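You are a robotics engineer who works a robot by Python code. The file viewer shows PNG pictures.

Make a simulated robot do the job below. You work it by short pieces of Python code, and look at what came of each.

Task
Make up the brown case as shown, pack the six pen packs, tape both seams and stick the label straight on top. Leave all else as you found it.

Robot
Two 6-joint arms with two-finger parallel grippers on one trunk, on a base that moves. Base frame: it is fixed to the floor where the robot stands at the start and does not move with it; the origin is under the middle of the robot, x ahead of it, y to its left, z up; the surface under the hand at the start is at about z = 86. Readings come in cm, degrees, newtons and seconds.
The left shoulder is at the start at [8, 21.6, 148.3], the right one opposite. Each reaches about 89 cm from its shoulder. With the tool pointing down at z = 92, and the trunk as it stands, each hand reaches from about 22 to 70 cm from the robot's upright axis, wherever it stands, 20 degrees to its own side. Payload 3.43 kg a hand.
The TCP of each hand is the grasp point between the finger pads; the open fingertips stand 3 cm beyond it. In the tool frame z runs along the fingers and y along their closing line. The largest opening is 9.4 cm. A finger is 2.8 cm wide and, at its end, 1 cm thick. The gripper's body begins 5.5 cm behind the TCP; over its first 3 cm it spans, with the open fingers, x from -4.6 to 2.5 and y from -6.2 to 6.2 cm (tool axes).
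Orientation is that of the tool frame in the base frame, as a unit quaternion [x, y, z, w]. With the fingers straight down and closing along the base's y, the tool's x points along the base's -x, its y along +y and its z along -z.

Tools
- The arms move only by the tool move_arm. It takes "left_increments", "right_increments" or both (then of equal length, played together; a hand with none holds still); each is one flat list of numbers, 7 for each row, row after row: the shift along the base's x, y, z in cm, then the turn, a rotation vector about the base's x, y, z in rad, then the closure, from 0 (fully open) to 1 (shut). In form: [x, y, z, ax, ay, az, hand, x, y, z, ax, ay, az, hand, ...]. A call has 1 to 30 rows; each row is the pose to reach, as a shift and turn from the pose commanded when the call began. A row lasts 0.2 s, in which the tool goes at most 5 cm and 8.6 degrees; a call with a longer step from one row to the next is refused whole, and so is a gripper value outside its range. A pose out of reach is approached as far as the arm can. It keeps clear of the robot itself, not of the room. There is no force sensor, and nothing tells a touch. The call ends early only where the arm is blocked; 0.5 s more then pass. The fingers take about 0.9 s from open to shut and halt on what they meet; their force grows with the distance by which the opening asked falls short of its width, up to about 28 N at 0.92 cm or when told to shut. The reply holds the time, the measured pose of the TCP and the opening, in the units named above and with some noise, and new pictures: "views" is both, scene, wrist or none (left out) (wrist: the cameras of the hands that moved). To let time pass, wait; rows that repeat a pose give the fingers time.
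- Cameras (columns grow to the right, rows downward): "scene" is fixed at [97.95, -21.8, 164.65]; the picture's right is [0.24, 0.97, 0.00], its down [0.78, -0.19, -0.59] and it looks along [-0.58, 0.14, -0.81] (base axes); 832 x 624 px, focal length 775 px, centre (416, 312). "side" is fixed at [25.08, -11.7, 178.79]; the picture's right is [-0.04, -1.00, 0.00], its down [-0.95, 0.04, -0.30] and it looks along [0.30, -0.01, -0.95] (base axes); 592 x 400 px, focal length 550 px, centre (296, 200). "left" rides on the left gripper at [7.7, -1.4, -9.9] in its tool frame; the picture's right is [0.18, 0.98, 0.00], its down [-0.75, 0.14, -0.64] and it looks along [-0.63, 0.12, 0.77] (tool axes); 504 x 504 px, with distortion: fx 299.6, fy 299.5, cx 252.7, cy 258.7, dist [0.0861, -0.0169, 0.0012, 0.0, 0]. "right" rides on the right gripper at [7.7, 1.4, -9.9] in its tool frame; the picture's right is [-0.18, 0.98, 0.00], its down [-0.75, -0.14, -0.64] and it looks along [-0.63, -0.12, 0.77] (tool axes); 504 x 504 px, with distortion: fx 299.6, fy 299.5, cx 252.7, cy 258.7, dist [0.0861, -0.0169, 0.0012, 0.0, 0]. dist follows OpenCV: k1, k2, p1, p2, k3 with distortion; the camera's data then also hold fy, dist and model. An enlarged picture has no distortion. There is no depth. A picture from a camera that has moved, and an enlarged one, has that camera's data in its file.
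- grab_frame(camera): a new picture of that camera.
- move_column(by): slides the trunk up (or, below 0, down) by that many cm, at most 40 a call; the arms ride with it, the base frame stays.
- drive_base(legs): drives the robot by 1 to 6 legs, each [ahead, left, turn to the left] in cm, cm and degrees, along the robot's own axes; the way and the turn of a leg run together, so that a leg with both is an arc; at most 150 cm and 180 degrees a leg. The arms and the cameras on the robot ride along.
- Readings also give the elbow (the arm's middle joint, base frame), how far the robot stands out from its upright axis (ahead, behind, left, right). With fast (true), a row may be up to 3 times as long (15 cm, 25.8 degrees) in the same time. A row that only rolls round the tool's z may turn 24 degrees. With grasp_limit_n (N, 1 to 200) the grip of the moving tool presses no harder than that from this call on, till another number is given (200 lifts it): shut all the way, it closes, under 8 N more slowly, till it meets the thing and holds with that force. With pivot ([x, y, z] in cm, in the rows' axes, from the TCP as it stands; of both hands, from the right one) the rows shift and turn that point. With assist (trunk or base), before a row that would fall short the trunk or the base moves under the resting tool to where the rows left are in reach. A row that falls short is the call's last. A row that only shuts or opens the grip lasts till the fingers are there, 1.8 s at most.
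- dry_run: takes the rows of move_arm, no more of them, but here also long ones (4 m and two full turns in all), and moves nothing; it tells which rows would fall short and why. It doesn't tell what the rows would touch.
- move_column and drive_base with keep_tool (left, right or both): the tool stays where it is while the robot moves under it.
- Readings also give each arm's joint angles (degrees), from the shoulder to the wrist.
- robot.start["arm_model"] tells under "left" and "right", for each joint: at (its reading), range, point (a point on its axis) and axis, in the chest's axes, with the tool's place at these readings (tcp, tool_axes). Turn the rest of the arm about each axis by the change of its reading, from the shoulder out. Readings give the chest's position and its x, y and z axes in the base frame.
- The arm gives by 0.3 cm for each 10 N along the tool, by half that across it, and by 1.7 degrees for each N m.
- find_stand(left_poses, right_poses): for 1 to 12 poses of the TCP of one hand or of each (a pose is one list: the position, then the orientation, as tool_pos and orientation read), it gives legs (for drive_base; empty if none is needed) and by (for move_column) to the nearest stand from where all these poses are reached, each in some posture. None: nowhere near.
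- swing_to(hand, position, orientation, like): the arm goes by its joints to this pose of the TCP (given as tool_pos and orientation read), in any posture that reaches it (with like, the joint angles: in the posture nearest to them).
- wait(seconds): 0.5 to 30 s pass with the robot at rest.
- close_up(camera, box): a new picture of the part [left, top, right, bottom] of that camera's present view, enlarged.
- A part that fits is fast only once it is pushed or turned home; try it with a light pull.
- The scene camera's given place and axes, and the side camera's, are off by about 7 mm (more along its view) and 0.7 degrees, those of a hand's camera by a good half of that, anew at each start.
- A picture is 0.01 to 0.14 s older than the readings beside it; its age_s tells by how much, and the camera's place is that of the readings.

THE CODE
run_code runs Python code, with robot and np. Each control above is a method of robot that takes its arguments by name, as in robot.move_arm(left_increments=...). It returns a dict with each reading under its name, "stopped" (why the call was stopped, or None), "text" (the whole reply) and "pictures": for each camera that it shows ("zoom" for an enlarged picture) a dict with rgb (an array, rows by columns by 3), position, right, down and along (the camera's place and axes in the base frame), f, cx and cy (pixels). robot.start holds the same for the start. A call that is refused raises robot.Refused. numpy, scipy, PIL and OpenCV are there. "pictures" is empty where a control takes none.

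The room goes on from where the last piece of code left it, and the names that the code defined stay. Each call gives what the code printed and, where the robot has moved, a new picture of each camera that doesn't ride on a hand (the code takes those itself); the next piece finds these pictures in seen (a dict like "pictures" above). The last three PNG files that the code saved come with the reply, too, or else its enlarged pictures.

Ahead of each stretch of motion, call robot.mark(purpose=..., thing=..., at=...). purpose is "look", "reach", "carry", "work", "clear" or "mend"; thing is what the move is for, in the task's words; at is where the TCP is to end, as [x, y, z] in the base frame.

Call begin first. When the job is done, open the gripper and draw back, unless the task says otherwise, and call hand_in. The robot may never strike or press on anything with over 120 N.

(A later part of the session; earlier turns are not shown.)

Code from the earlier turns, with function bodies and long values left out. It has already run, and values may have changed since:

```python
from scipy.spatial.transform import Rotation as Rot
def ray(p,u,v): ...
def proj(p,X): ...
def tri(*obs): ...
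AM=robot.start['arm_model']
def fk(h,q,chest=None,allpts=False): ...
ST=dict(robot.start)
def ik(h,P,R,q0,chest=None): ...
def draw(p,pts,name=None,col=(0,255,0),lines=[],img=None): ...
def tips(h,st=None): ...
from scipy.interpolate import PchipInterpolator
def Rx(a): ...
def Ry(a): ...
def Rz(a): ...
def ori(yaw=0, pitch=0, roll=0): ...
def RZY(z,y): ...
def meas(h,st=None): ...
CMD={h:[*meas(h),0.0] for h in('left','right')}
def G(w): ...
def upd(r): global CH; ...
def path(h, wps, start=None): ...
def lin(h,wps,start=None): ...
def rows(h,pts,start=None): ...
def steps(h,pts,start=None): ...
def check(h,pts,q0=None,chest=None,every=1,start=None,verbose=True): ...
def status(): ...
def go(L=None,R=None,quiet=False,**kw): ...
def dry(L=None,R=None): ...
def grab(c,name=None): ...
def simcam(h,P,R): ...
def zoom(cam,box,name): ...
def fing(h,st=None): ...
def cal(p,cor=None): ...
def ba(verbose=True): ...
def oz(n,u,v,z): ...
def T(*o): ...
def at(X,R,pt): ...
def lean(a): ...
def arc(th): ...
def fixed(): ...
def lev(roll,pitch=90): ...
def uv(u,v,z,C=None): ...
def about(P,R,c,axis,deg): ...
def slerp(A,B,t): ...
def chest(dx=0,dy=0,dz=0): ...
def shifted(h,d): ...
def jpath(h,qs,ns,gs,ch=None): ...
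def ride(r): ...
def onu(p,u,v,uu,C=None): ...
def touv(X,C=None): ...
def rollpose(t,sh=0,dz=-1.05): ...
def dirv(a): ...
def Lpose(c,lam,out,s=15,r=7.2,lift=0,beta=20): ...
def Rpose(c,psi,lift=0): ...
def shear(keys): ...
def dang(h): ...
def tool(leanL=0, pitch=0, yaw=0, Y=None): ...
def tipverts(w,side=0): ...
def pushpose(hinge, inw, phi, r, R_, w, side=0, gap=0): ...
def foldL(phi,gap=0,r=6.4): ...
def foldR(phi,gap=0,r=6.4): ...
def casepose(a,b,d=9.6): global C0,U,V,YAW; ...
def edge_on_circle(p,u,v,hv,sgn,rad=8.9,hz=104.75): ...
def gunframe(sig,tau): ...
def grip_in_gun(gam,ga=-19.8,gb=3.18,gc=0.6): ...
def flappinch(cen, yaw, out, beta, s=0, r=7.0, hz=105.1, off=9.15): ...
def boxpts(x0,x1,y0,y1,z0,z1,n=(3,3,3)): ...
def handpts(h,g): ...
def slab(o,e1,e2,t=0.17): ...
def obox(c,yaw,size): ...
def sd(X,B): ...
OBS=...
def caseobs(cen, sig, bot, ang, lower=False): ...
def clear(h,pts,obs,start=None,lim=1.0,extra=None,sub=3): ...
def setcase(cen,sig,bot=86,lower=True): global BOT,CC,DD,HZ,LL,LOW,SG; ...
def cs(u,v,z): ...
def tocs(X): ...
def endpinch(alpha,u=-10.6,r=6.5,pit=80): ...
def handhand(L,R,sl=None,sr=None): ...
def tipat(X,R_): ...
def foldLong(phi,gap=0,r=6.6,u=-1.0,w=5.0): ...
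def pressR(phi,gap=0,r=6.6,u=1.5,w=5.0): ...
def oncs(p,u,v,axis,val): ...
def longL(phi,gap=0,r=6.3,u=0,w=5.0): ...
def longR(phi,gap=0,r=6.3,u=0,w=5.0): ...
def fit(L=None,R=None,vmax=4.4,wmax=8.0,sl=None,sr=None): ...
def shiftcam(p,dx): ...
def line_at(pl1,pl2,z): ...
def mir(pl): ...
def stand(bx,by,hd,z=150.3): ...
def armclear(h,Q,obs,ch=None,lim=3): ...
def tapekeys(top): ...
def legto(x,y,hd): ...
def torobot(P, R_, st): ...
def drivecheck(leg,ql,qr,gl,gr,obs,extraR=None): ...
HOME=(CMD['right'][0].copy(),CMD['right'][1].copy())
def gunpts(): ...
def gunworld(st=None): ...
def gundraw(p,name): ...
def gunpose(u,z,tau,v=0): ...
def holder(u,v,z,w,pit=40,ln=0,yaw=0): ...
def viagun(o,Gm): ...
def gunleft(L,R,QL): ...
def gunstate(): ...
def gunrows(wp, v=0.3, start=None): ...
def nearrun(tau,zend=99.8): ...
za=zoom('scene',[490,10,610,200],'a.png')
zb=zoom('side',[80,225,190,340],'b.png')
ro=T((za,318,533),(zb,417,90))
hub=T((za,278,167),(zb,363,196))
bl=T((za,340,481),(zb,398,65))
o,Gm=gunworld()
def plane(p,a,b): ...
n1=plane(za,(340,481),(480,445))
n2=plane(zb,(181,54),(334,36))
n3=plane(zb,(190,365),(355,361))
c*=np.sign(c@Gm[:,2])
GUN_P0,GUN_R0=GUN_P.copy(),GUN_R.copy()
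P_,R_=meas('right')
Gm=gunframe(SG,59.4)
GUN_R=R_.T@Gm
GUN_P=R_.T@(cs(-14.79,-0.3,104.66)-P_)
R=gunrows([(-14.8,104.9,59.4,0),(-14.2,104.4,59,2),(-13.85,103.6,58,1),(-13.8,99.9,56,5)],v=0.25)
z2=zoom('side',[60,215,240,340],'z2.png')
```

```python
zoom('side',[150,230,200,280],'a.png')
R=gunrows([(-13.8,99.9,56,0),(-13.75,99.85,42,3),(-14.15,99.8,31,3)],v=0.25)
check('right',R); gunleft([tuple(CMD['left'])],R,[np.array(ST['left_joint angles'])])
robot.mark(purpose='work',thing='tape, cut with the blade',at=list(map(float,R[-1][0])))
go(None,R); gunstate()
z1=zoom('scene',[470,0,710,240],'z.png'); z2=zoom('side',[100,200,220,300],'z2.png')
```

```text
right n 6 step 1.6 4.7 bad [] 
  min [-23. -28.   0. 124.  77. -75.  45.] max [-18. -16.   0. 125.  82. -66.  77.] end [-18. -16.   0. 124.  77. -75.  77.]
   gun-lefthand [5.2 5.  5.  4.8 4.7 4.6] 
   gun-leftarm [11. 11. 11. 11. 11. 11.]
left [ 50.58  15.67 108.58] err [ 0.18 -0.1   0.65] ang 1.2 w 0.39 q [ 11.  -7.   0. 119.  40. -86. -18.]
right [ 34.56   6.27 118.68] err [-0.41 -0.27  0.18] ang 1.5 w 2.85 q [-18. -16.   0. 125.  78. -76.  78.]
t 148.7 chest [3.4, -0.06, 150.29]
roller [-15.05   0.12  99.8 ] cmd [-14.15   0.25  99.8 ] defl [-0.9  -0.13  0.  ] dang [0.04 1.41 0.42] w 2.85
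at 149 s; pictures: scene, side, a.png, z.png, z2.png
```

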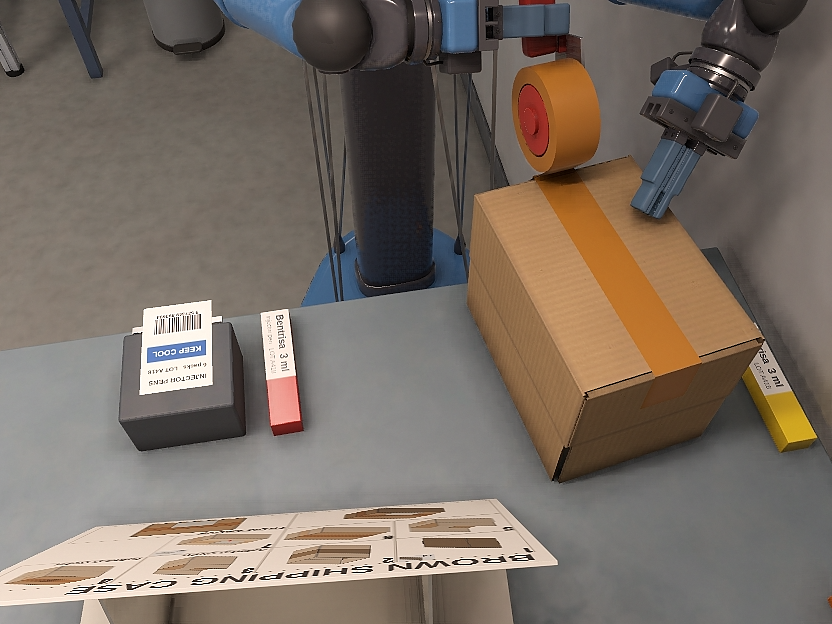

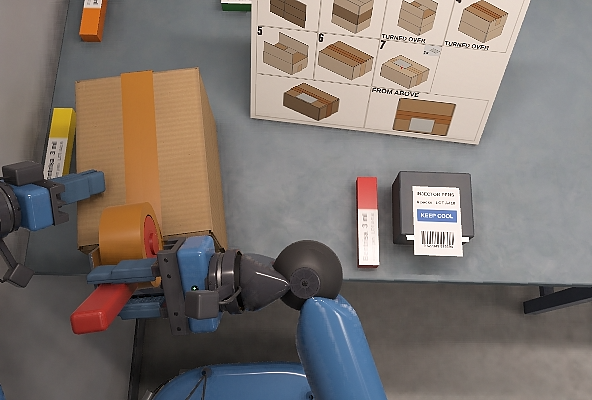

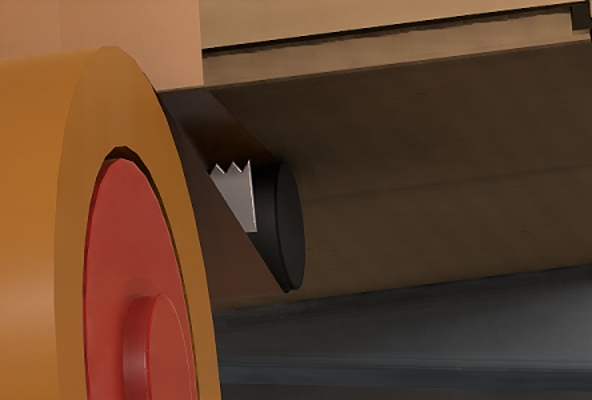

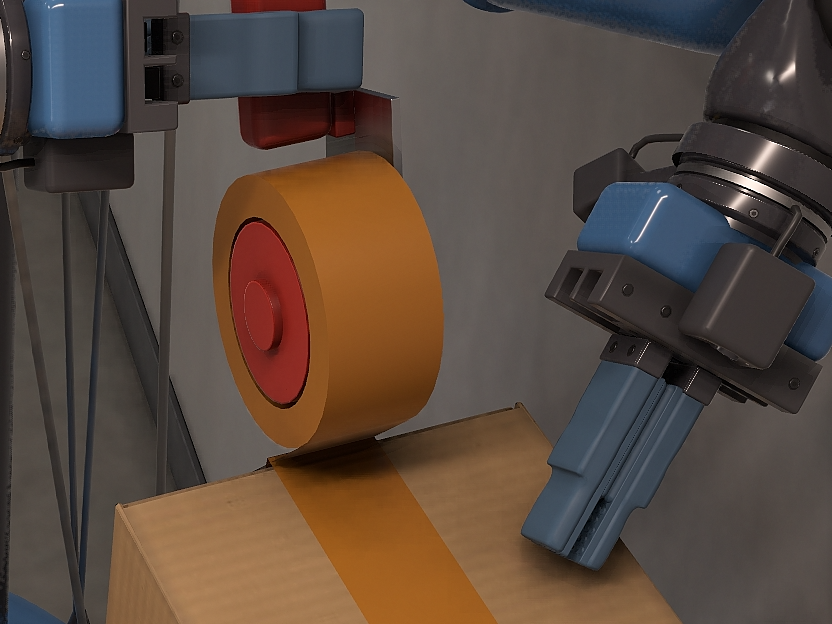

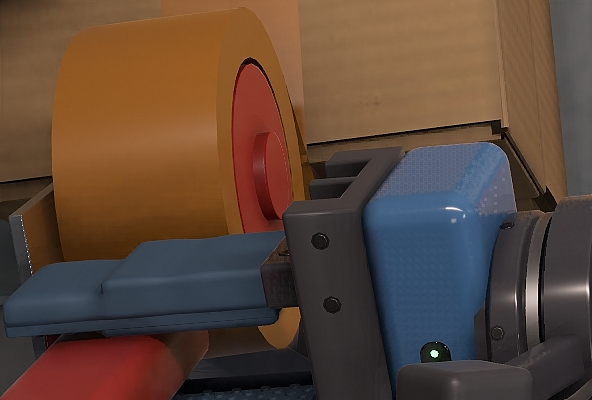

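```python
grab('left','l.png')
```

```text
at 149 s; pictures: l.png
```

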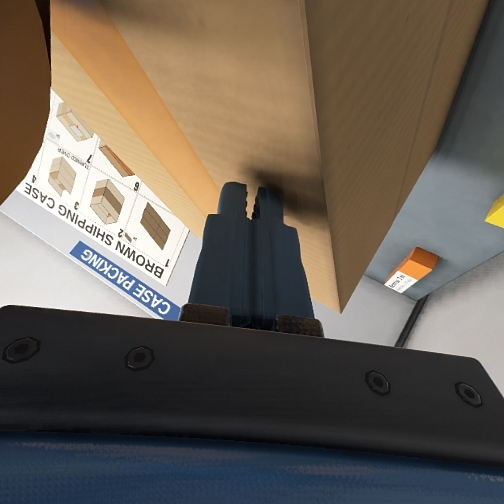

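```python
R=gunrows([(-14.15,99.8,31,0),(-16.0,99.8,34,2),(-17.5,100.0,48,2)],v=0.25)
check('right',R)
robot.mark(purpose='clear',thing='tape gun',at=list(map(float,R[-1][0])))
go(None,R); gunstate()
z1=zoom('scene',[470,0,710,240],'z.png'); z2=zoom('side',[110,225,210,305],'z2.png')
```

```text
right n 4 step 3.1 7.0 bad [] 
  min [-26. -32.   0. 126.  78. -74.  49.] max [-19. -19.   0. 128.  81. -63.  75.] end [-26. -32.   0. 128.  81. -63.  49.]
left [ 50.61  15.66 108.56] err [ 0.21 -0.11  0.63] ang 0.9 w 0.37 q [ 11.  -7.   0. 119.  40. -87. -18.]
right [ 26.8    5.62 115.51] err [ 0.3  -0.19 -0.25] ang 0.4 w 2.65 q [-25. -32.   0. 128.  82. -64.  48.]
t 150.0 chest [3.49, 0.06, 150.3]
roller [-17.19   0.05  99.77] cmd [-17.5    0.25 100.  ] defl [ 0.31 -0.2  -0.23] dang [ 0.29 -0.07 -0.27] w 2.65
at 150 s; pictures: scene, side, z.png, z2.png
```

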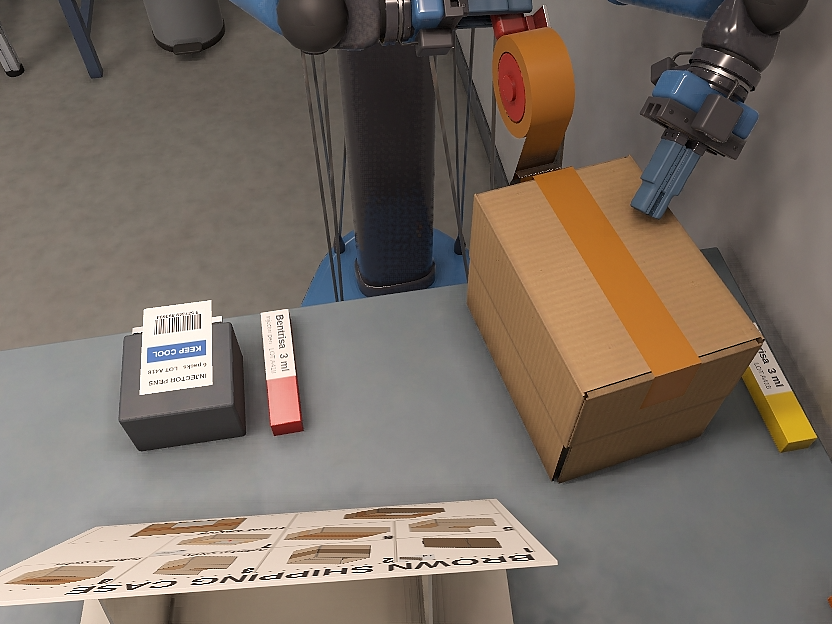

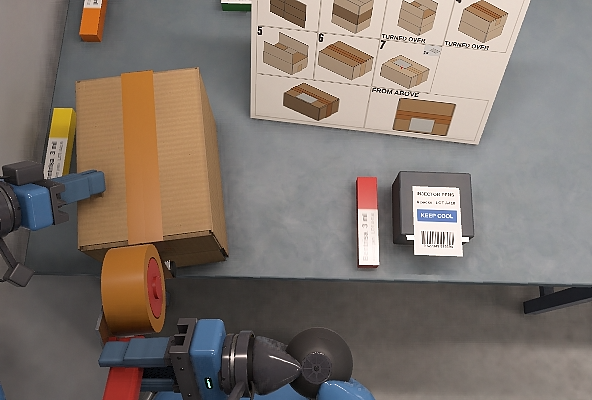

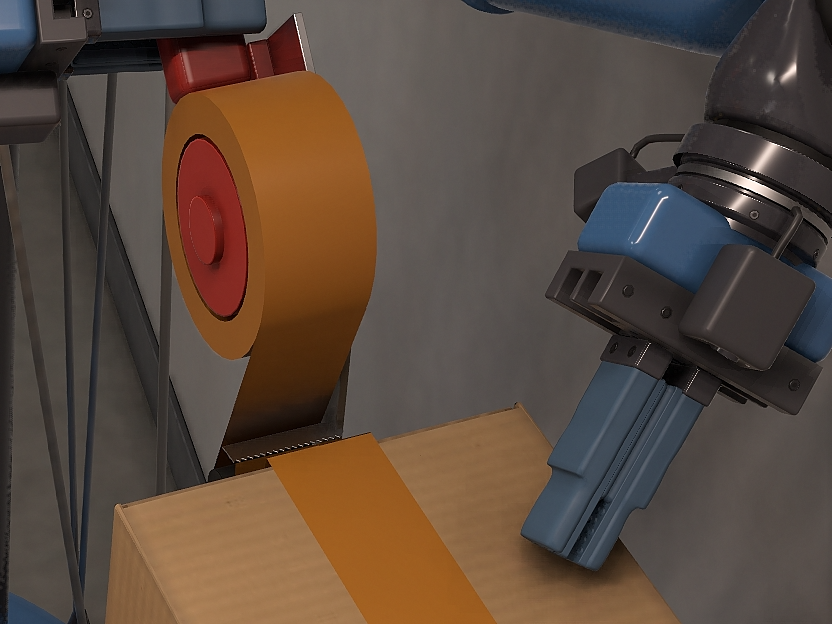

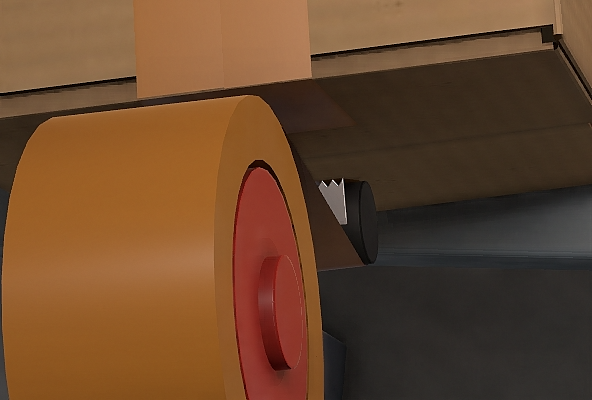

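```python
print('leg end',oncs(z2,357,124,0,-13.2),oncs(z2,312,79,0,-13.2))
hub=T((z1,203,229),(z2,284,313)); bl=T((z1,236,461),(z2,343,179)); o,Gm=gunworld(); print(hub,bl)
print('new model',Gm.T@(hub[0]-o),Gm.T@(bl[0]-o))
P_,R_=meas('right');o0=P_+R_@GUN_P0;G0=R_@GUN_R0; print('old model',G0.T@(hub[0]-o0),G0.T@(bl[0]-o0))
print(HOME); print(OBS)
zoom('side',[245,0,530,150],'a.png'); grab('right','c.png')
```

```text
leg end [-13.2   -2.1   98.81] [-13.2   -2.08 104.58]
(array([ 35.78,   4.08, 111.34]), [0.1, 0.1]) (array([ 40.85,   4.72, 102.82]), [0.0, 0.0])
new model [-10.43   6.21   2.61] [-0.93  3.28  2.43]
old model [-10.38   5.4    2.92] [-1.04  2.01  2.73]
(array([83.6 ,  7.58, 89.35]), array([[-0.99, -0.1 ,  0.14],
       [-0.1 ,  0.99,  0.01],
       [-0.14,  0.  , -0.99]]))
{'table': (array([ 73.3, -30. ,  84. ]), array([[ 1.  ,  0.07,  0.  ],
       [-0.07,  1.  , -0.  ],
       [-0.  ,  0.  ,  1.  ]]), array([34., 61.,  2.])), 'card': (array([ 74.14, -27.8 ,  99.  ]), array([[-0.16,  0.49, -0.86],
       [-0.99, -0.08,  0.14],
       [ 0.  ,  0.87,  0.5 ]]), array([20.99, 14.75,  0.3 ])), 'disp': (array([ 50.7 , -36.25,  89.6 ]), array([[ 1.  ,  0.07,  0.  ],
       [-0.07,  1.  , -0.  ],
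       [-0.  ,  0.  ,  1.  ]]), array([5.5 , 6.  , 3.65])), 'wall': (array([ 50. ,  42.2, 100. ]), array([[ 1.  ,  0.04,  0.  ],
       [-0.04,  1.  , -0.  ],
       [-0.  ,  0.  ,  1.  ]]), array([100.,   5., 100.])), 'back': (array([114., -10., 100.]), array([[ 1.  ,  0.07,  0.  ],
       [-0.07,  1.  , -0.  ],
       [-0.  ,  0.  ,  1.  ]]), array([  5., 100., 100.]))}
at 150 s; pictures: a.png, c.png
```

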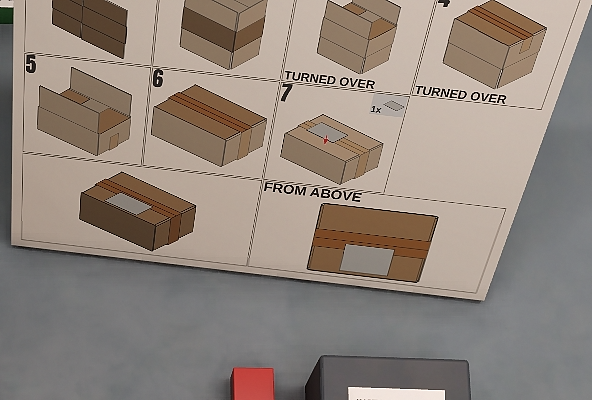

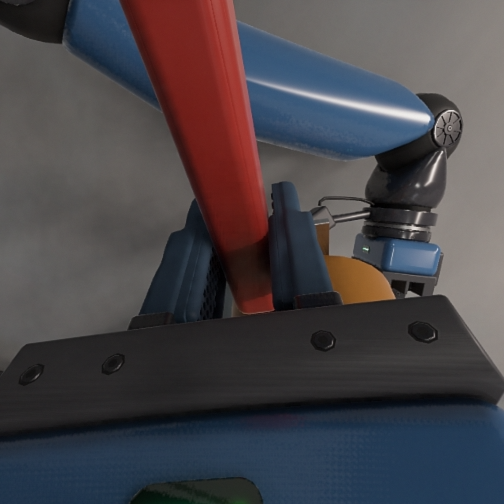

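```python
GUN_P,GUN_R=GUN_P0.copy(),GUN_R0.copy(); GUN_P=GUN_P+GUN_R@np.array([0,-0.5,0])
OBS['red']=obox((49.55,-25.65,87.2),-3.5,(15.4,3.3,2.4)); OBS['yellow']=obox((65.1,28.4,87.2),-3,(15.4,3.3,2.4)); OBS['label']=obox((47.5,-36.1,93.3),-4,(11.4,7.6,.2))
def squeeze(s,cen,hd,phi,al,gap,w=7.0):
    # cen: point on the axis 6 cm from the closed end; al>0: wrist toward the closed end
    C=Rz(hd)@Ry(phi);up=C[:,2];y=C[:,1];a=np.radians(al)
    z=-s*y*np.cos(a)-up*np.sin(a);x=-up*np.cos(a)+s*y*np.sin(a);R_=np.c_[x,np.cross(z,x),z]
    e=1.3 if al>=0 else -1.3
    return np.array(cen,float)+s*y*(9.33+gap)+up*e-R_@np.array([-e,0,3.]),R_,G(w)
def flipplan(c0,hd0,c1,hd1,gap=-0.35,a0=20,a1=32,n=24):
    L=[];R=[];CS=[]
    zf=PchipInterpolator([0,12,30,60,120,160,180],[101.5,104.5,106.8,106.8,103.3,98.8,94.3])
    for t in np.arange(0,n+1)/n:
        ph=180*t;k=t*t*(3-2*t);c=np.r_[np.array(c0)*(1-k)+np.array(c1)*k,zf(ph)];c[1]-=3.0*np.sin(np.pi*t)**2;hd=hd0*(1-k)+hd1*k
        al=np.cos(np.radians(ph))*(a0 if ph<90 else a1)
        L.append(squeeze(1,c,hd,ph,al,gap));R.append(squeeze(-1,c,hd,ph,al,gap));CS.append((c,hd,ph))
    return L,R,CS
FL,FR,CS_=flipplan((53,-1),4.9,(55,1.5),-3.5)
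for zc in (150.3,142):
    ch=stand(3.5,0,0.4,zc)
    QL=check('left',FL,q0=[-10,20,0,80,80,-80,85],chest=ch,start=FL[0]);QR=check('right',FR,q0=[10,20,0,80,80,-80,-85],chest=ch,start=FR[0]);print(QL[0].round(),QR[0].round())
    armclear('left',QL,OBS,ch);armclear('right',QR,OBS,ch)
clear('left',FL,OBS,start=FL[0],lim=2.5);clear('right',FR,OBS,start=FR[0],lim=2.5)
E=[squeeze(s,(55,1.5,92),-3.5,180,-32,-.35) for s in(1,-1)];clear('left',[E[0]],OBS,start=FL[-1],lim=2.5);clear('right',[E[1]],OBS,start=FR[-1],lim=2.5)
```

```text
left n 25 step 2.0 8.3 bad [] 
  min [  10.    7.    0.   56.   55. -107.  -95.] max [ 13.  21.   0.  81.  88. -88.  71.] end [ 11.  21.   0.  56.  55. -96.  71.]
right n 25 step 2.0 8.8 bad [(5, 0.3, 5), (6, 0.5, 5), (7, 0.5, 6)] 
  min [   9.    2.    0.   53.   58. -115. -103.] max [ 19.  25.   0.  86.  86. -85.  79.] end [  9.  12.   0.  68.  58. -90.  79.]
[ 12.   8.   0.  80.  70. -96. -95.] [  14.   17.    0.   66.   67. -105. -103.]
   arm left {('fore', 'wall'): {0: 2.6, 1: 2.5, 2: 2.4, 3: 2.4, 4: 2.4, 5: 2.5, 6: 2.6, 7: 2.7, 8: 2.9, 9: 3.0, 13: 2.9, 14: 2.7, 15: 2.5, 16: 2.4, 17: 2.2, 18: 2.0, 19: 1.9, 20: 1.8, 21: 1.7, 22: 1.6, 23: 1.6, 24: 1.6}}
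   arm right clear
left n 25 step 2.0 8.3 bad [] 
  min [  10.    5.    0.   76.   58. -109.  -81.] max [ 13.  18.   0.  96.  91. -92.  85.] end [  11.   18.    0.   76.   58. -105.   85.]
right n 25 step 2.0 8.8 bad [(2, 0.5, 8), (3, 1.4, 8), (4, 1.9, 7), (5, 2.1, 6), (6, 2.1, 6), (7, 1.8, 6), (8, 1.2, 6), (9, 0.4, 6)] 
  min [   9.    2.    0.   74.   58. -115.  -87.] max [ 19.  21.   0. 101.  91. -90.  93.] end [  9.  10.   0.  86.  58. -98.  93.]
[  12.    7.    0.   95.   72. -101.  -81.] [  14.   16.    0.   83.   72. -111.  -87.]
   arm left {('fore', 'wall'): {0: 2.6, 1: 2.5, 2: 2.4, 3: 2.4, 4: 2.4, 5: 2.5, 6: 2.6, 7: 2.7, 8: 2.9, 9: 3.0, 13: 2.9, 14: 2.7, 15: 2.5, 16: 2.4, 17: 2.2, 18: 2.0, 19: 1.9, 20: 1.8, 21: 1.7, 22: 1.6, 23: 1.6, 24: 1.6}}
   arm right clear
   left ('wrist', 'wall') {0: 1.9, 1: 1.9, 2: 1.9, 3: 1.9, 4: 2.0, 5: 2.1, 6: 2.3, 15: 2.3, 16: 1.9, 17: 1.6, 18: 1.3, 19: 1.0, 20: 0.8, 21: 0.6, 22: 0.5, 23: 0.5, 24: 0.5}
   right clear
   left ('wrist', 'wall') {0: 0.5}
   right clear
at 150 s; pictures: none, as the robot has not moved
```

```python
PARK=(np.array([47.5,-57.5,89.38]),ori(-28,8))
P0,R0,_=CMD['right']
R=path('right',[(P0+[2,-7,3],slerp(R0,PARK[1],.08),1,3),((36,-24,117),slerp(R0,PARK[1],.45),1,6),((44,-48,104),slerp(R0,PARK[1],.92),1,7),(PARK[0]+[0,0,3.5],PARK[1],1,4),(PARK[0]+[0,0,.6],PARK[1],1,2),(*PARK,1,1)])
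PL,RL,gL=CMD['left']
L=path('left',[(PL+[0,0,.33],None,None,1),(PL+[0,0,.33],None,None,7),(PL+[-.4,-1.3,.33],None,None,2),(PL+[-2.9,-9.1,.33],None,None,6),(PL+[-3.3,-10.4,.33],None,None,2)])
L,R=fit(L,R)
QR=check('right',R);QL=check('left',L)
ob=dict(OBS);ob['case']=obox((56.3,8.45,95.7),4.9,(26.6,18.7,19.4))
clear('right',R,ob,lim=2.5,extra=gunpts());armclear('right',QR,ob);gunleft(L,R,QL);dry(L,R)
print([np.round(l[0][1],1) for l in L])
g=np.vstack(list(gunpts().values()))@PARK[1].T+PARK[0];print(g.min(0),g.max(0))
```

```text
right n 24 step 4.2 5.8 bad [(5, 1.7, 4), (6, 4.7, 5), (7, 7.2, 5), (8, 9.1, 6), (9, 10.4, 7), (10, 10.7, 8), (11, 10.2, 8), (12, 8.7, 7), (13, 6.5, 6), (14, 3.7, 5), (15, 0.4, 4)] 
  min [ -18.  -32.    0.   58.    2. -115.  -19.] max [ 46.  23.   0. 140.  79. -72.  57.] end [ 46.  23.   0.  58.   3. -73. -19.]
left n 24 step 1.5 0.0 bad [] 
  min [-10. -12.   0. 119.  30. -87. -18.] max [ 11.  -7.   0. 124.  40. -75.  -2.] end [-10. -12.   0. 124.  30. -75.  -2.]
   right ('roller', 'case') {0: 1.8, 1: 1.3, 2: 0.8, 3: 0.3, 4: 1.9}
   right ('blade', 'case') {0: 2.2, 1: 1.8, 2: 1.3, 3: 0.6, 4: 1.6}
   right ('plate', 'case') {2: 2.1, 3: 1.4, 4: 2.2}
   right ('tip', 'table') {21: 1.9, 22: 0.8, 23: 0.2}
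   right ('roller', 'table') {21: 1.9, 22: 0.8, 23: 0.2}
   right ('roll', 'table') {21: 1.9, 22: 0.8, 23: 0.2}
   right ('blade', 'table') {21: 1.9, 22: 0.8, 23: 0.2}
   right ('plate', 'table') {21: 1.7, 22: 0.5, 23: -0.0}
   right ('handle', 'table') {22: 1.8, 23: 1.2}
   right ('finger', 'table') {23: 2.2}
   arm right clear
   gun-lefthand [ 7.7  9.8 12.3 15.3 18.6 22.2 25.9 29.6 32.7 35.2 37.3 39.4 41.3 43.2 45.3 46.7 47.3 48.8 50.6 52.2 52.8 52.9 53.  53. ] 
   gun-leftarm [12. 14. 17. 20. 23. 27. 30. 34. 37. 40. 43. 46. 49. 52. 53. 54. 56. 58. 60. 63. 64. 64. 64. 64.]
right hand would fall short: row 6, 7, 8, 9, 10, 11, 12, 13, 14, 15, 16, 17, 18, 19, 20, 21, 22, 23, 24 (row 6: joint 5 at its end (1 is at the shoulder); short by 2.3 cm and 3.0 degrees; another posture of the arm reaches the last pose; with assist the robot looks for a place from which the rows are in reach)
[np.float64(15.8), np.float64(15.8), np.float64(15.8), np.float64(15.8), np.float64(15.8), np.float64(15.8), np.float64(15.8), np.float64(15.8), np.float64(15.5), np.float64(14.8), np.float64(13.9), np.float64(12.7), np.float64(11.4), np.float64(9.9), np.float64(8.5), np.float64(7.3), np.float64(6.4), np.float64(5.8), np.float64(5.4), np.float64(5.4), np.float64(5.4), np.float64(5.4), np.float64(5.4), np.float64(5.4)]
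[ 38.16 -71.29  85.96] [ 64.65 -52.34  91.3 ]
at 150 s; pictures: scene, side
```

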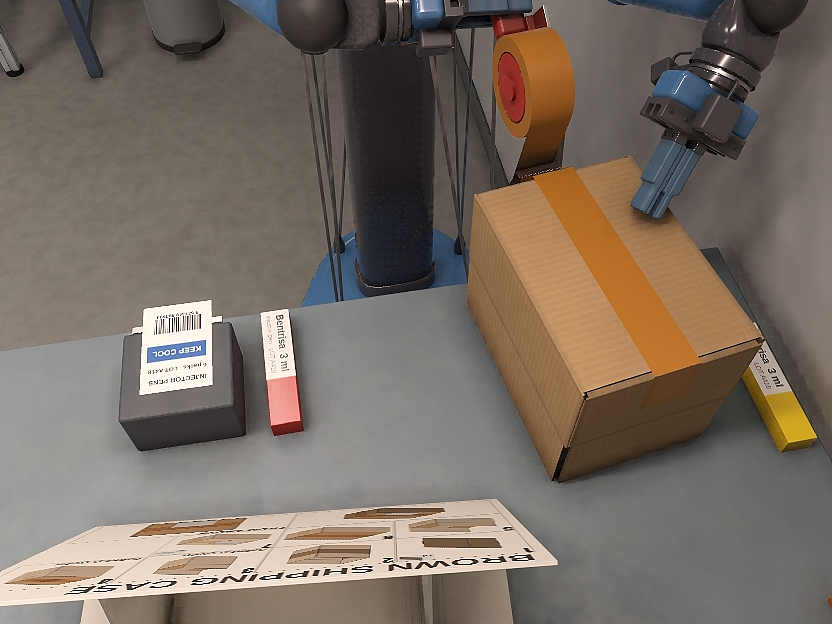

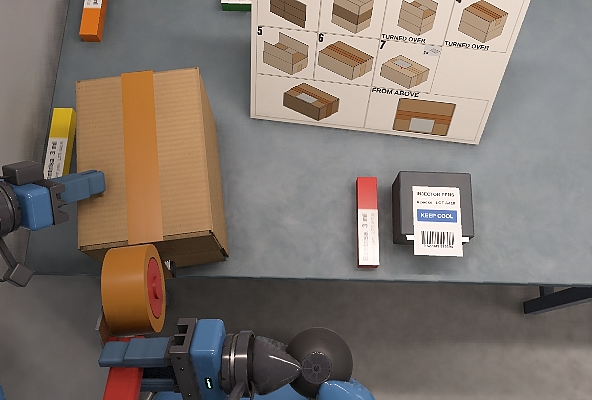

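```python
def jpath(h,wps,start=None,q0=None,chest=None):
    # wps: (P,R,g,n) or (q,None,g,n) with len(q)==7; joint-space pchip through them
    P,R_,g=start or CMD[h]; q=ik(h,P,R_,np.array(ST[h+'_joint angles'] if q0 is None else q0,float),chest)[0]; Tt=[0];Qs=[q];gs=[g];last=None
    for w in wps:
        if len(w[0])==7: q=np.array(w[0],float);last=None
        else:
            q,e=ik(h,np.array(w[0],float),w[1],q if len(w)<5 else np.array(w[4],float),chest);last=w
            if e>.3:print('   ik err',h,np.round(w[0],1),round(e,1),q.round())
        Qs.append(q);gs.append(gs[-1] if w[2] is None else w[2]);Tt.append(Tt[-1]+w[3])
    t=np.arange(1,Tt[-1]+1);Qi=PchipInterpolator(Tt,np.array(Qs))(t);gi=np.interp(t,Tt,gs)
    o=[(*fk(h,q,chest)[:2],float(g)) for q,g in zip(Qi,gi)]
    if last is not None:o[-1]=(np.array(last[0],float),last[1],o[-1][2])
    return o
P0,R0,_=CMD['right']
R=jpath('right',[(P0+[-1,-6,3],Rz(-8)@R0,1,3),(PARK[0]+[-1,1,10],PARK[1],1,15),(PARK[0]+[0,0,3],PARK[1],1,3)])
R+=path('right',[(PARK[0]+[0,0,.8],PARK[1],1,1),(*PARK,1,1)],start=R[-1])
L=path('left',[(PL+[0,0,.33],None,None,1),(PL+[0,0,.33],None,None,8),(PL+[-.4,-1.3,.33],None,None,2),(PL+[-2.9,-9.1,.33],None,None,6),(PL+[-3.3,-10.4,.33],None,None,2)])
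L,R=fit(L,R)
QR=check('right',R);QL=check('left',L)
clear('right',R,ob,lim=2.5,extra=gunpts());armclear('right',QR,ob);gunleft(L,R,QL);dry(L,R)
print(np.round([r[0] for r in R],0).tolist())
```

```text
right n 26 step 4.4 8.0 bad [] 
  min [-18. -42.   0.  58.   2. -94. -19.] max [ 46.  23.   0. 138.  83. -68.  48.] end [ 46.  23.   0.  58.   3. -73. -19.]
left n 26 step 1.5 0.0 bad [] 
  min [-10. -12.   0. 119.  30. -87. -18.] max [ 11.  -7.   0. 124.  40. -75.  -2.] end [-10. -12.   0. 124.  30. -75.  -2.]
   right ('roller', 'case') {3: 1.6, 4: 0.2, 5: 2.3}
   right ('blade', 'case') {3: 2.2, 4: 0.4, 5: 2.5}
   right ('plate', 'case') {4: 0.9, 5: 2.0}
   right ('tip', 'table') {24: 1.0, 25: 0.2}
   right ('roller', 'table') {24: 1.0, 25: 0.2}
   right ('roll', 'table') {24: 1.0, 25: 0.2}
   right ('blade', 'table') {24: 1.0, 25: 0.2}
   right ('plate', 'table') {24: 0.8, 25: -0.0}
   right ('handle', 'table') {24: 2.0, 25: 1.2}
   right ('finger', 'table') {25: 2.2}
   arm right clear
   gun-lefthand [ 9.3 11.9 13.7 15.2 17.2 19.1 20.2 22.2 24.6 26.9 29.3 31.8 34.9 38.4 41.9 44.7 47.1 49.5 51.4 52.5 52.6 52.4 52.7 52.8 52.9 53. ] 
   gun-leftarm [12. 14. 15. 16. 18. 19. 21. 24. 27. 32. 36. 40. 44. 47. 51. 54. 56. 59. 61. 62. 62. 62. 63. 64. 64. 64.]
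right hand would fall short: row 9, 10, 11, 12, 13, 14, 15, 16, 17, 18, 19, 20, 21, 22, 23, 24, 25, 26 (row 9: the arm would meet the robot's body; short by 1.6 cm and 3.0 degrees; another posture of the arm reaches the last pose; with assist the robot looks for a place from which the rows are in reach)
[[26.0, 3.0, 117.0], [25.0, 1.0, 118.0], [26.0, -0.0, 119.0], [27.0, -1.0, 118.0], [29.0, -3.0, 117.0], [32.0, -5.0, 115.0], [35.0, -7.0, 113.0], [37.0, -10.0, 111.0], [40.0, -13.0, 109.0], [42.0, -17.0, 107.0], [44.0, -20.0, 106.0], [45.0, -24.0, 105.0], [46.0, -28.0, 104.0], [47.0, -33.0, 103.0], [48.0, -37.0, 102.0], [48.0, -41.0, 102.0], [48.0, -46.0, 102.0], [48.0, -50.0, 101.0], [47.0, -54.0, 101.0], [47.0, -56.0, 101.0], [47.0, -57.0, 99.0], [47.0, -57.0, 97.0], [47.0, -57.0, 95.0], [48.0, -58.0, 92.0], [48.0, -58.0, 90.0], [48.0, -58.0, 89.0]]
at 150 s; pictures: scene, side
```

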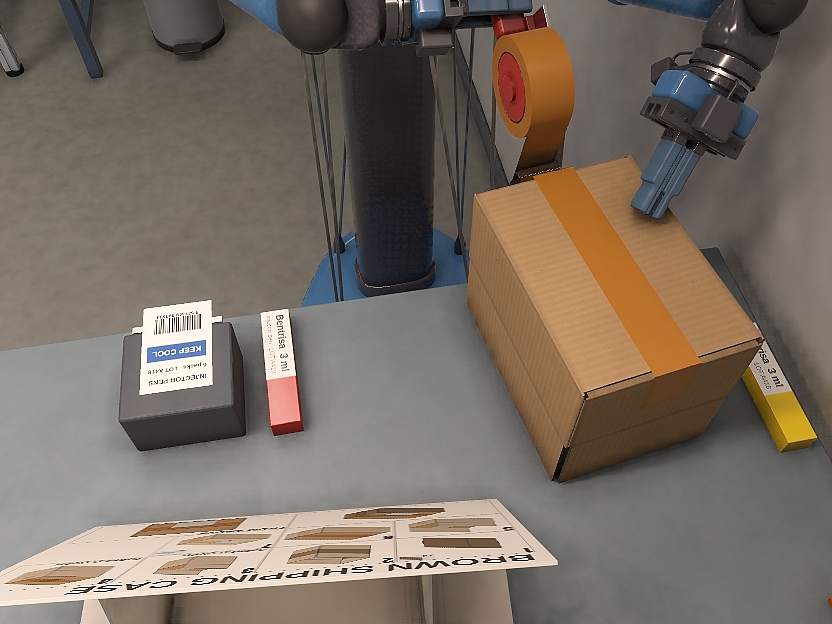

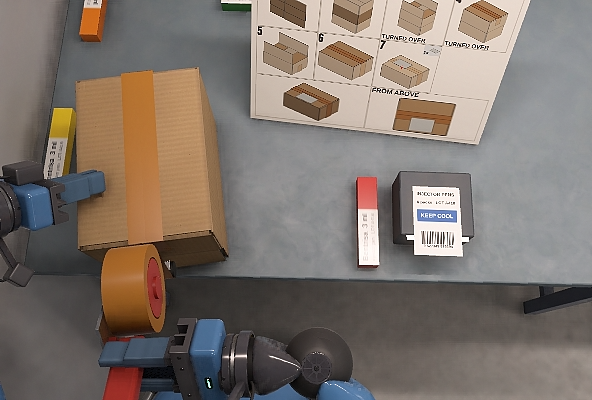

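```python
R=jpath('right',[([-17,-31,0,134,80,-66,48],None,1,3),([10,-14,0,122,55,-82,25],None,1,6),(PARK[0]+[-1,1,9],PARK[1],1,9),(PARK[0]+[0,0,3],PARK[1],1,2)])
R+=path('right',[(PARK[0]+[0,0,.8],PARK[1],1,1),(*PARK,1,1)],start=R[-1])
L=path('left',[(PL+[0,0,.33],None,None,1),(PL+[0,0,.33],None,None,7),(PL+[-.4,-1.3,.33],None,None,2),(PL+[-2.9,-9.1,.33],None,None,6),(PL+[-3.3,-10.4,.33],None,None,2)])
L,R=fit(L,R)
QR=check('right',R);QL=check('left',L)
clear('right',R,{k:v for k,v in ob.items() if k!='table'},lim=3,extra=gunpts());armclear('right',QR,ob);gunleft(L,R,QL);dry(L,R)
print(np.round([r[0] for r in R],0).tolist())
```

```text
right n 26 step 4.3 7.8 bad [] 
  min [-23. -32.   0.  58.   2. -92. -19.] max [ 46.  23.   0. 134.  81. -64.  49.] end [ 46.  23.   0.  58.   3. -73. -19.]
left n 26 step 1.0 0.0 bad [] 
  min [-10. -12.   0. 119.  30. -87. -18.] max [ 11.  -7.   0. 124.  40. -75.  -2.] end [-10. -12.   0. 124.  30. -75.  -2.]
   right ('roller', 'case') {0: 0.3, 1: -1.1, 2: -1.2, 3: -0.7, 4: -0.8, 5: -1.0, 6: 2.0}
   right ('blade', 'case') {0: 0.9, 1: 1.0, 2: 2.5, 5: 2.8}
   right ('plate', 'case') {0: 1.6, 1: -0.2, 2: 0.0, 3: 0.6, 4: 0.4, 5: 0.2, 6: 1.6}
   right ('roller', 'card') {14: 2.8, 15: 2.3, 16: 2.6}
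   arm right clear
   gun-lefthand [ 6.4  7.3  7.7  8.9 11.1 13.9 15.  17.1 19.1 21.1 23.1 25.4 28.4 31.7 35.2 38.8 41.4 44.  46.7 49.4 51.4 52.  52.5 52.8 52.9 53. ] 
   gun-leftarm [11. 12. 13. 14. 15. 16. 18. 21. 25. 29. 33. 37. 41. 43. 46. 49. 51. 54. 56. 59. 61. 62. 63. 64. 64. 64.]
every row is in reach
[[28.0, 5.0, 118.0], [29.0, 5.0, 119.0], [30.0, 4.0, 120.0], [32.0, 3.0, 119.0], [34.0, 1.0, 118.0], [37.0, -1.0, 116.0], [40.0, -3.0, 114.0], [43.0, -6.0, 113.0], [45.0, -9.0, 111.0], [47.0, -12.0, 110.0], [49.0, -16.0, 108.0], [51.0, -20.0, 107.0], [52.0, -24.0, 106.0], [53.0, -28.0, 105.0], [53.0, -32.0, 104.0], [53.0, -36.0, 104.0], [52.0, -41.0, 103.0], [51.0, -45.0, 102.0], [50.0, -49.0, 102.0], [48.0, -53.0, 101.0], [47.0, -56.0, 100.0], [47.0, -57.0, 98.0], [47.0, -57.0, 96.0], [48.0, -58.0, 92.0], [48.0, -58.0, 90.0], [48.0, -58.0, 89.0]]
at 150 s; pictures: scene, side
```

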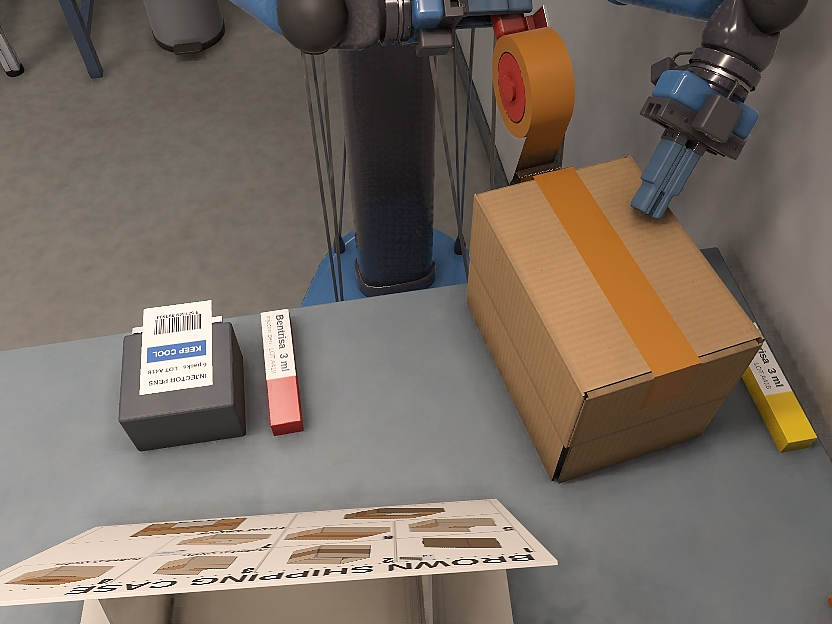

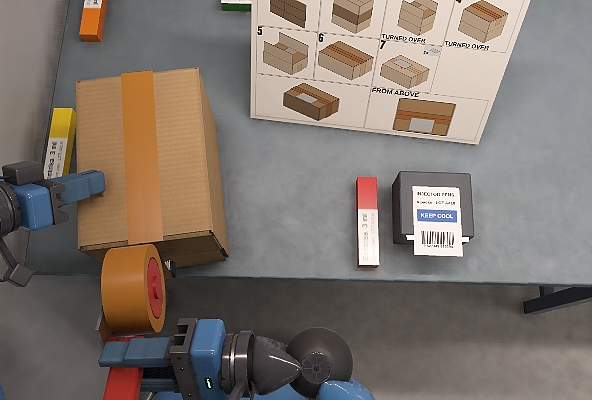

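```python
from scipy.optimize import least_squares
import time
IDX=[0,1,3,4,5,6]
def plan(h,goal,obs,start=None,q0=None,qg=None,chest=None,extra=None,marg=2.5,nv=3,ns=24,init=None,g1=None,ends=0.12,maxf=25,j2min=-32):
    # joint-space path with nv via points; returns joint samples
    P,R_,g=start or CMD[h];qa=ik(h,P,R_,np.array(ST[h+'_joint angles'] if q0 is None else q0,float),chest)[0]
    qb,e=ik(h,goal[0],goal[1],qa if qg is None else np.array(qg,float),chest)
    if e>.3:print('goal ik err',e,qb.round())
    gb=goal[2];ts=np.linspace(0,1,ns);tv=np.linspace(0,1,nv+2);rg=np.array(AM[h]['range'])[IDX].copy();rg[:,0]+=3;rg[:,1]-=3;rg[1,0]=j2min
    HP=[]
    for t in ts:
        d=handpts(h,g+(gb-g)*min(1,t*1.3) if g1 is None else g1);d.update(extra or {});HP.append(np.vstack(list(d.values())))
    B=list(obs.values())
    def dist(q,X):
        p,r,pp=fk(h,q,chest,True);Y=X@r.T+p;A=np.r_[np.linspace(pp[1],pp[3],5),np.linspace(pp[3],pp[4],3),np.linspace(pp[4],pp[5],7)];rad=np.r_[[5.0]*4,5.3,5.3,[4.4]*9]
        Z=np.r_[Y,A];rr=np.r_[np.zeros(len(Y)),rad]
        return np.array([(sd(Z,b)-rr).min() for b in B]),p,r
    d0=dist(qa,HP[0])[0];d1=dist(qb,HP[-1])[0]
    lim=np.array([np.minimum(marg,np.minimum(d0+t/ends*marg,d1+(1-t)/ends*marg)) for t in ts])
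    def Qof(x,t=ts):
        V=np.zeros((nv+2,7));V[0]=qa;V[-1]=qb;V[1:-1,IDX]=x.reshape(nv,6)
        from scipy.interpolate import CubicSpline
        return CubicSpline(tv,V,bc_type='natural')(t)
    def f(x):
        Q=Qof(x);o=[];pr=None
        for i,q in enumerate(Q):
            d,p,r=dist(q,HP[i]);o.append(6*np.maximum(0,lim[i]-d))
            if pr is not None:o.append((p-pr[0])*.5);o.append(Rot.from_matrix(r@pr[1].T).as_rotvec()*14)
            pr=(p,r)
        o.append(np.diff(Q,axis=0).ravel()*.12);o.append(np.diff(Q,2,axis=0).ravel()*.6)
        lo=np.minimum(rg[:,0],np.minimum(qa,qb)[IDX]);hi=np.maximum(rg[:,1],np.maximum(qa,qb)[IDX])
        o.append(2*np.maximum(0,lo-Q[:,IDX]).ravel());o.append(2*np.maximum(0,Q[:,IDX]-hi).ravel())
        return np.concatenate(o)
    x0=(np.array([qa+(qb-qa)*t for t in tv[1:-1]]) if init is None else np.array(init,float))[:,IDX].ravel()
    s=least_squares(f,x0,max_nfev=maxf,diff_step=None,x_scale=10.)
    tt=np.linspace(0,1,61);Q=Qof(s.x,tt);F=[fk(h,q,chest)[:2] for q in Q]
    ds=[max(np.linalg.norm(b[0]-a[0])/4.2,np.degrees(Rot.from_matrix(b[1]@a[1].T).magnitude())/7.6,abs(qq).max()/14) for a,b,qq in zip(F[:-1],F[1:],np.diff(Q,axis=0))]
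    S_=np.r_[0,np.cumsum(ds)];n=int(np.ceil(S_[-1]));tn=np.interp(np.linspace(0,S_[-1],n+1)[1:],S_,tt);Qn=Qof(s.x,tn)
    o=[(*fk(h,q,chest)[:2],float(g+(gb-g)*min(1,t*1.3))) for q,t in zip(Qn,tn)];o[-1]=(np.array(goal[0],float),goal[1],gb)
    worst=np.array([dist(q,HP[i])[0]-lim[i] for i,q in enumerate(Qof(s.x))]).min(0)
    print('plan',h,'rows',n,'short of margin',{k:round(float(w),1) for k,w in zip(obs,worst) if w<-.3})
    return o
t0=time.time()
R=plan('right',(PARK[0]+[0,0,4],PARK[1],1.0),ob,extra=gunpts(),g1=G(2.6),qg=[46,20,0,65,3,-75,-19],marg=3.5,init=[[-8,-32,0,133,82,-82,62],[15,-20,0,125,55,-88,35],[38,5,0,95,20,-85,0]])
print(time.time()-t0)
R+=path('right',[(PARK[0]+[0,0,1.2],PARK[1],1,1),(*PARK,1,2)],start=R[-1])
QR=check('right',R);clear('right',R,{k:v for k,v in ob.items() if k!='table'},lim=3,extra=gunpts());dry(None,R)
print(np.round([r[0] for r in R],0).tolist())
```

```text
plan right rows 20 short of margin {}
16.730118989944458
right n 23 step 4.2 7.6 bad [] 
  min [ -23.  -32.    0.   58.    2. -107.  -19.] max [ 46.  23.   0. 138.  75. -71.  58.] end [ 46.  23.   0.  58.   3. -73. -19.]
   right ('roller', 'case') {0: 2.7}
every row is in reach
[[25.0, 5.0, 114.0], [24.0, 4.0, 113.0], [24.0, 2.0, 111.0], [24.0, -0.0, 110.0], [26.0, -3.0, 109.0], [27.0, -6.0, 108.0], [29.0, -9.0, 107.0], [31.0, -13.0, 107.0], [34.0, -16.0, 106.0], [36.0, -20.0, 105.0], [38.0, -24.0, 105.0], [40.0, -27.0, 104.0], [41.0, -31.0, 103.0], [43.0, -35.0, 102.0], [44.0, -39.0, 101.0], [45.0, -42.0, 100.0], [46.0, -46.0, 99.0], [47.0, -50.0, 97.0], [47.0, -54.0, 95.0], [48.0, -58.0, 93.0], [48.0, -58.0, 91.0], [48.0, -58.0, 90.0], [48.0, -58.0, 89.0]]
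at 150 s; pictures: scene, side
```

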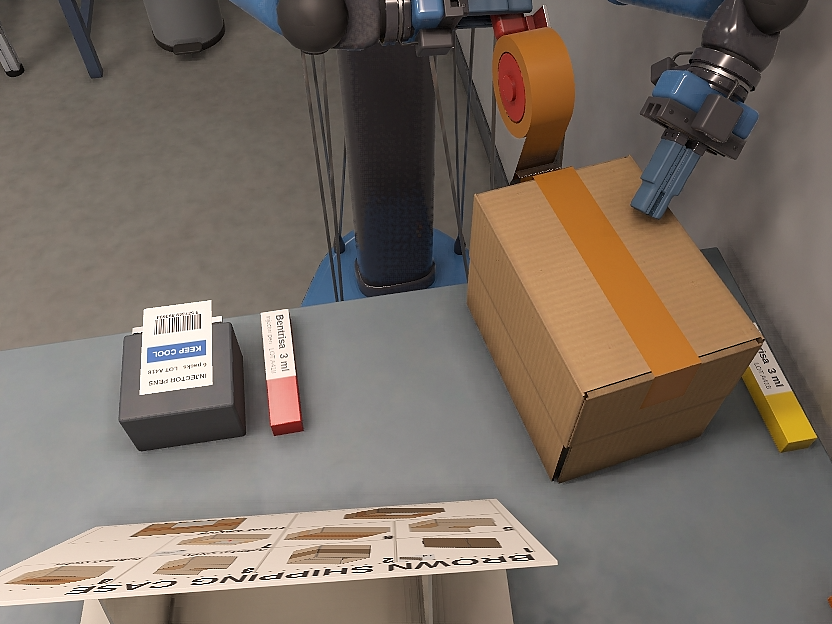

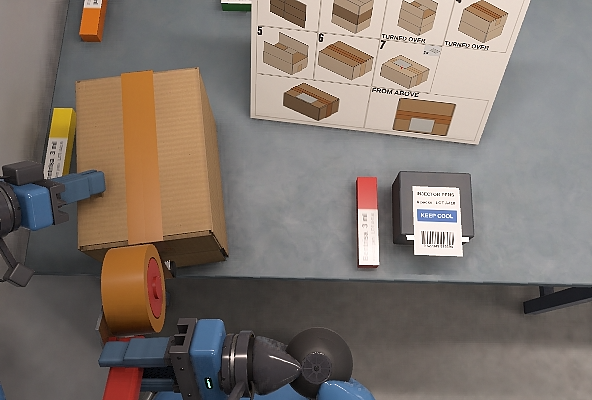

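```python
L=path('left',[(PL+[0,0,.33],None,None,1),(PL+[0,0,.33],None,None,9),(PL+[-.4,-1.3,.33],None,None,2),(PL+[-2.9,-9.1,.33],None,None,6),(PL+[-3.3,-10.4,.33],None,None,2)])
robot.mark(purpose='carry',thing='tape gun, laid aside; brown case drawn to the middle',at=list(map(float,PARK[0])))
go(L,R); print(dang('right')); grab('right','c.png')
```

```text
left [ 47.42   5.3  108.66] err [ 0.32 -0.07  0.4 ] ang 0.8 w 0.4 q [-10. -12.   0. 124.  30. -76.  -2.]
right [ 47.57 -57.91  89.65] err [ 0.07 -0.41  0.27] ang 0.6 w 2.65 q [ 47.  23.   0.  58.   3. -74. -19.]
t 154.8 chest [3.43, -0.03, 150.35]
[ 0.34 -0.47  0.08]
at 155 s; pictures: scene, side, c.png
```

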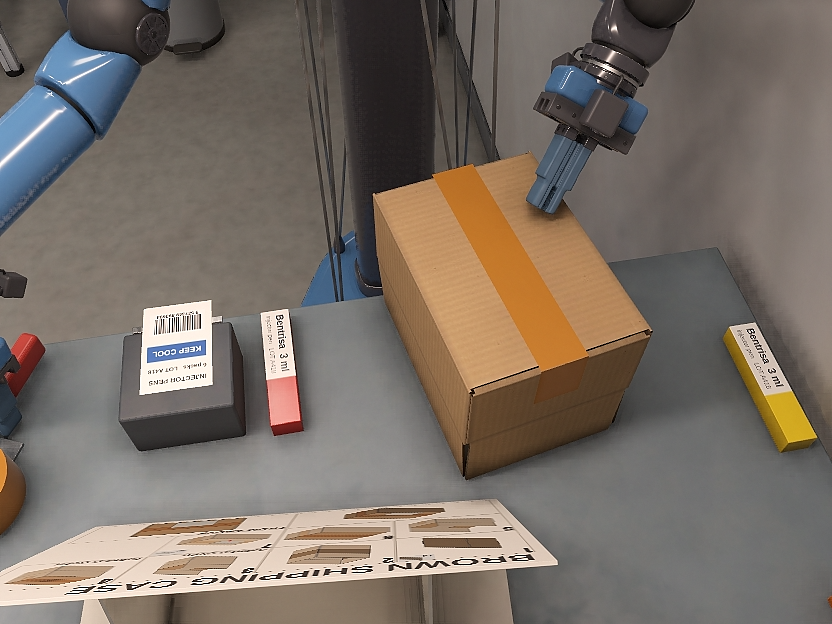

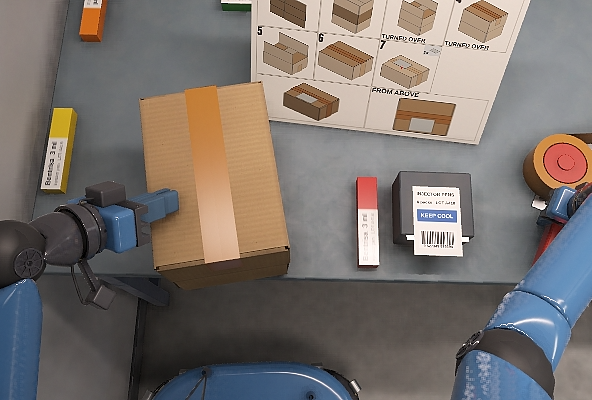

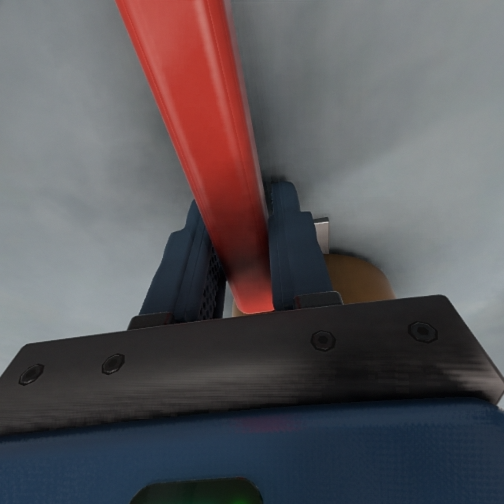

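```python
za=zoom('side',[120,70,310,290],'a.png'); zb=zoom('scene',[360,135,680,415],'b.png')
PARKM=meas('right')
```

```text
at 155 s; pictures: a.png, b.png
```

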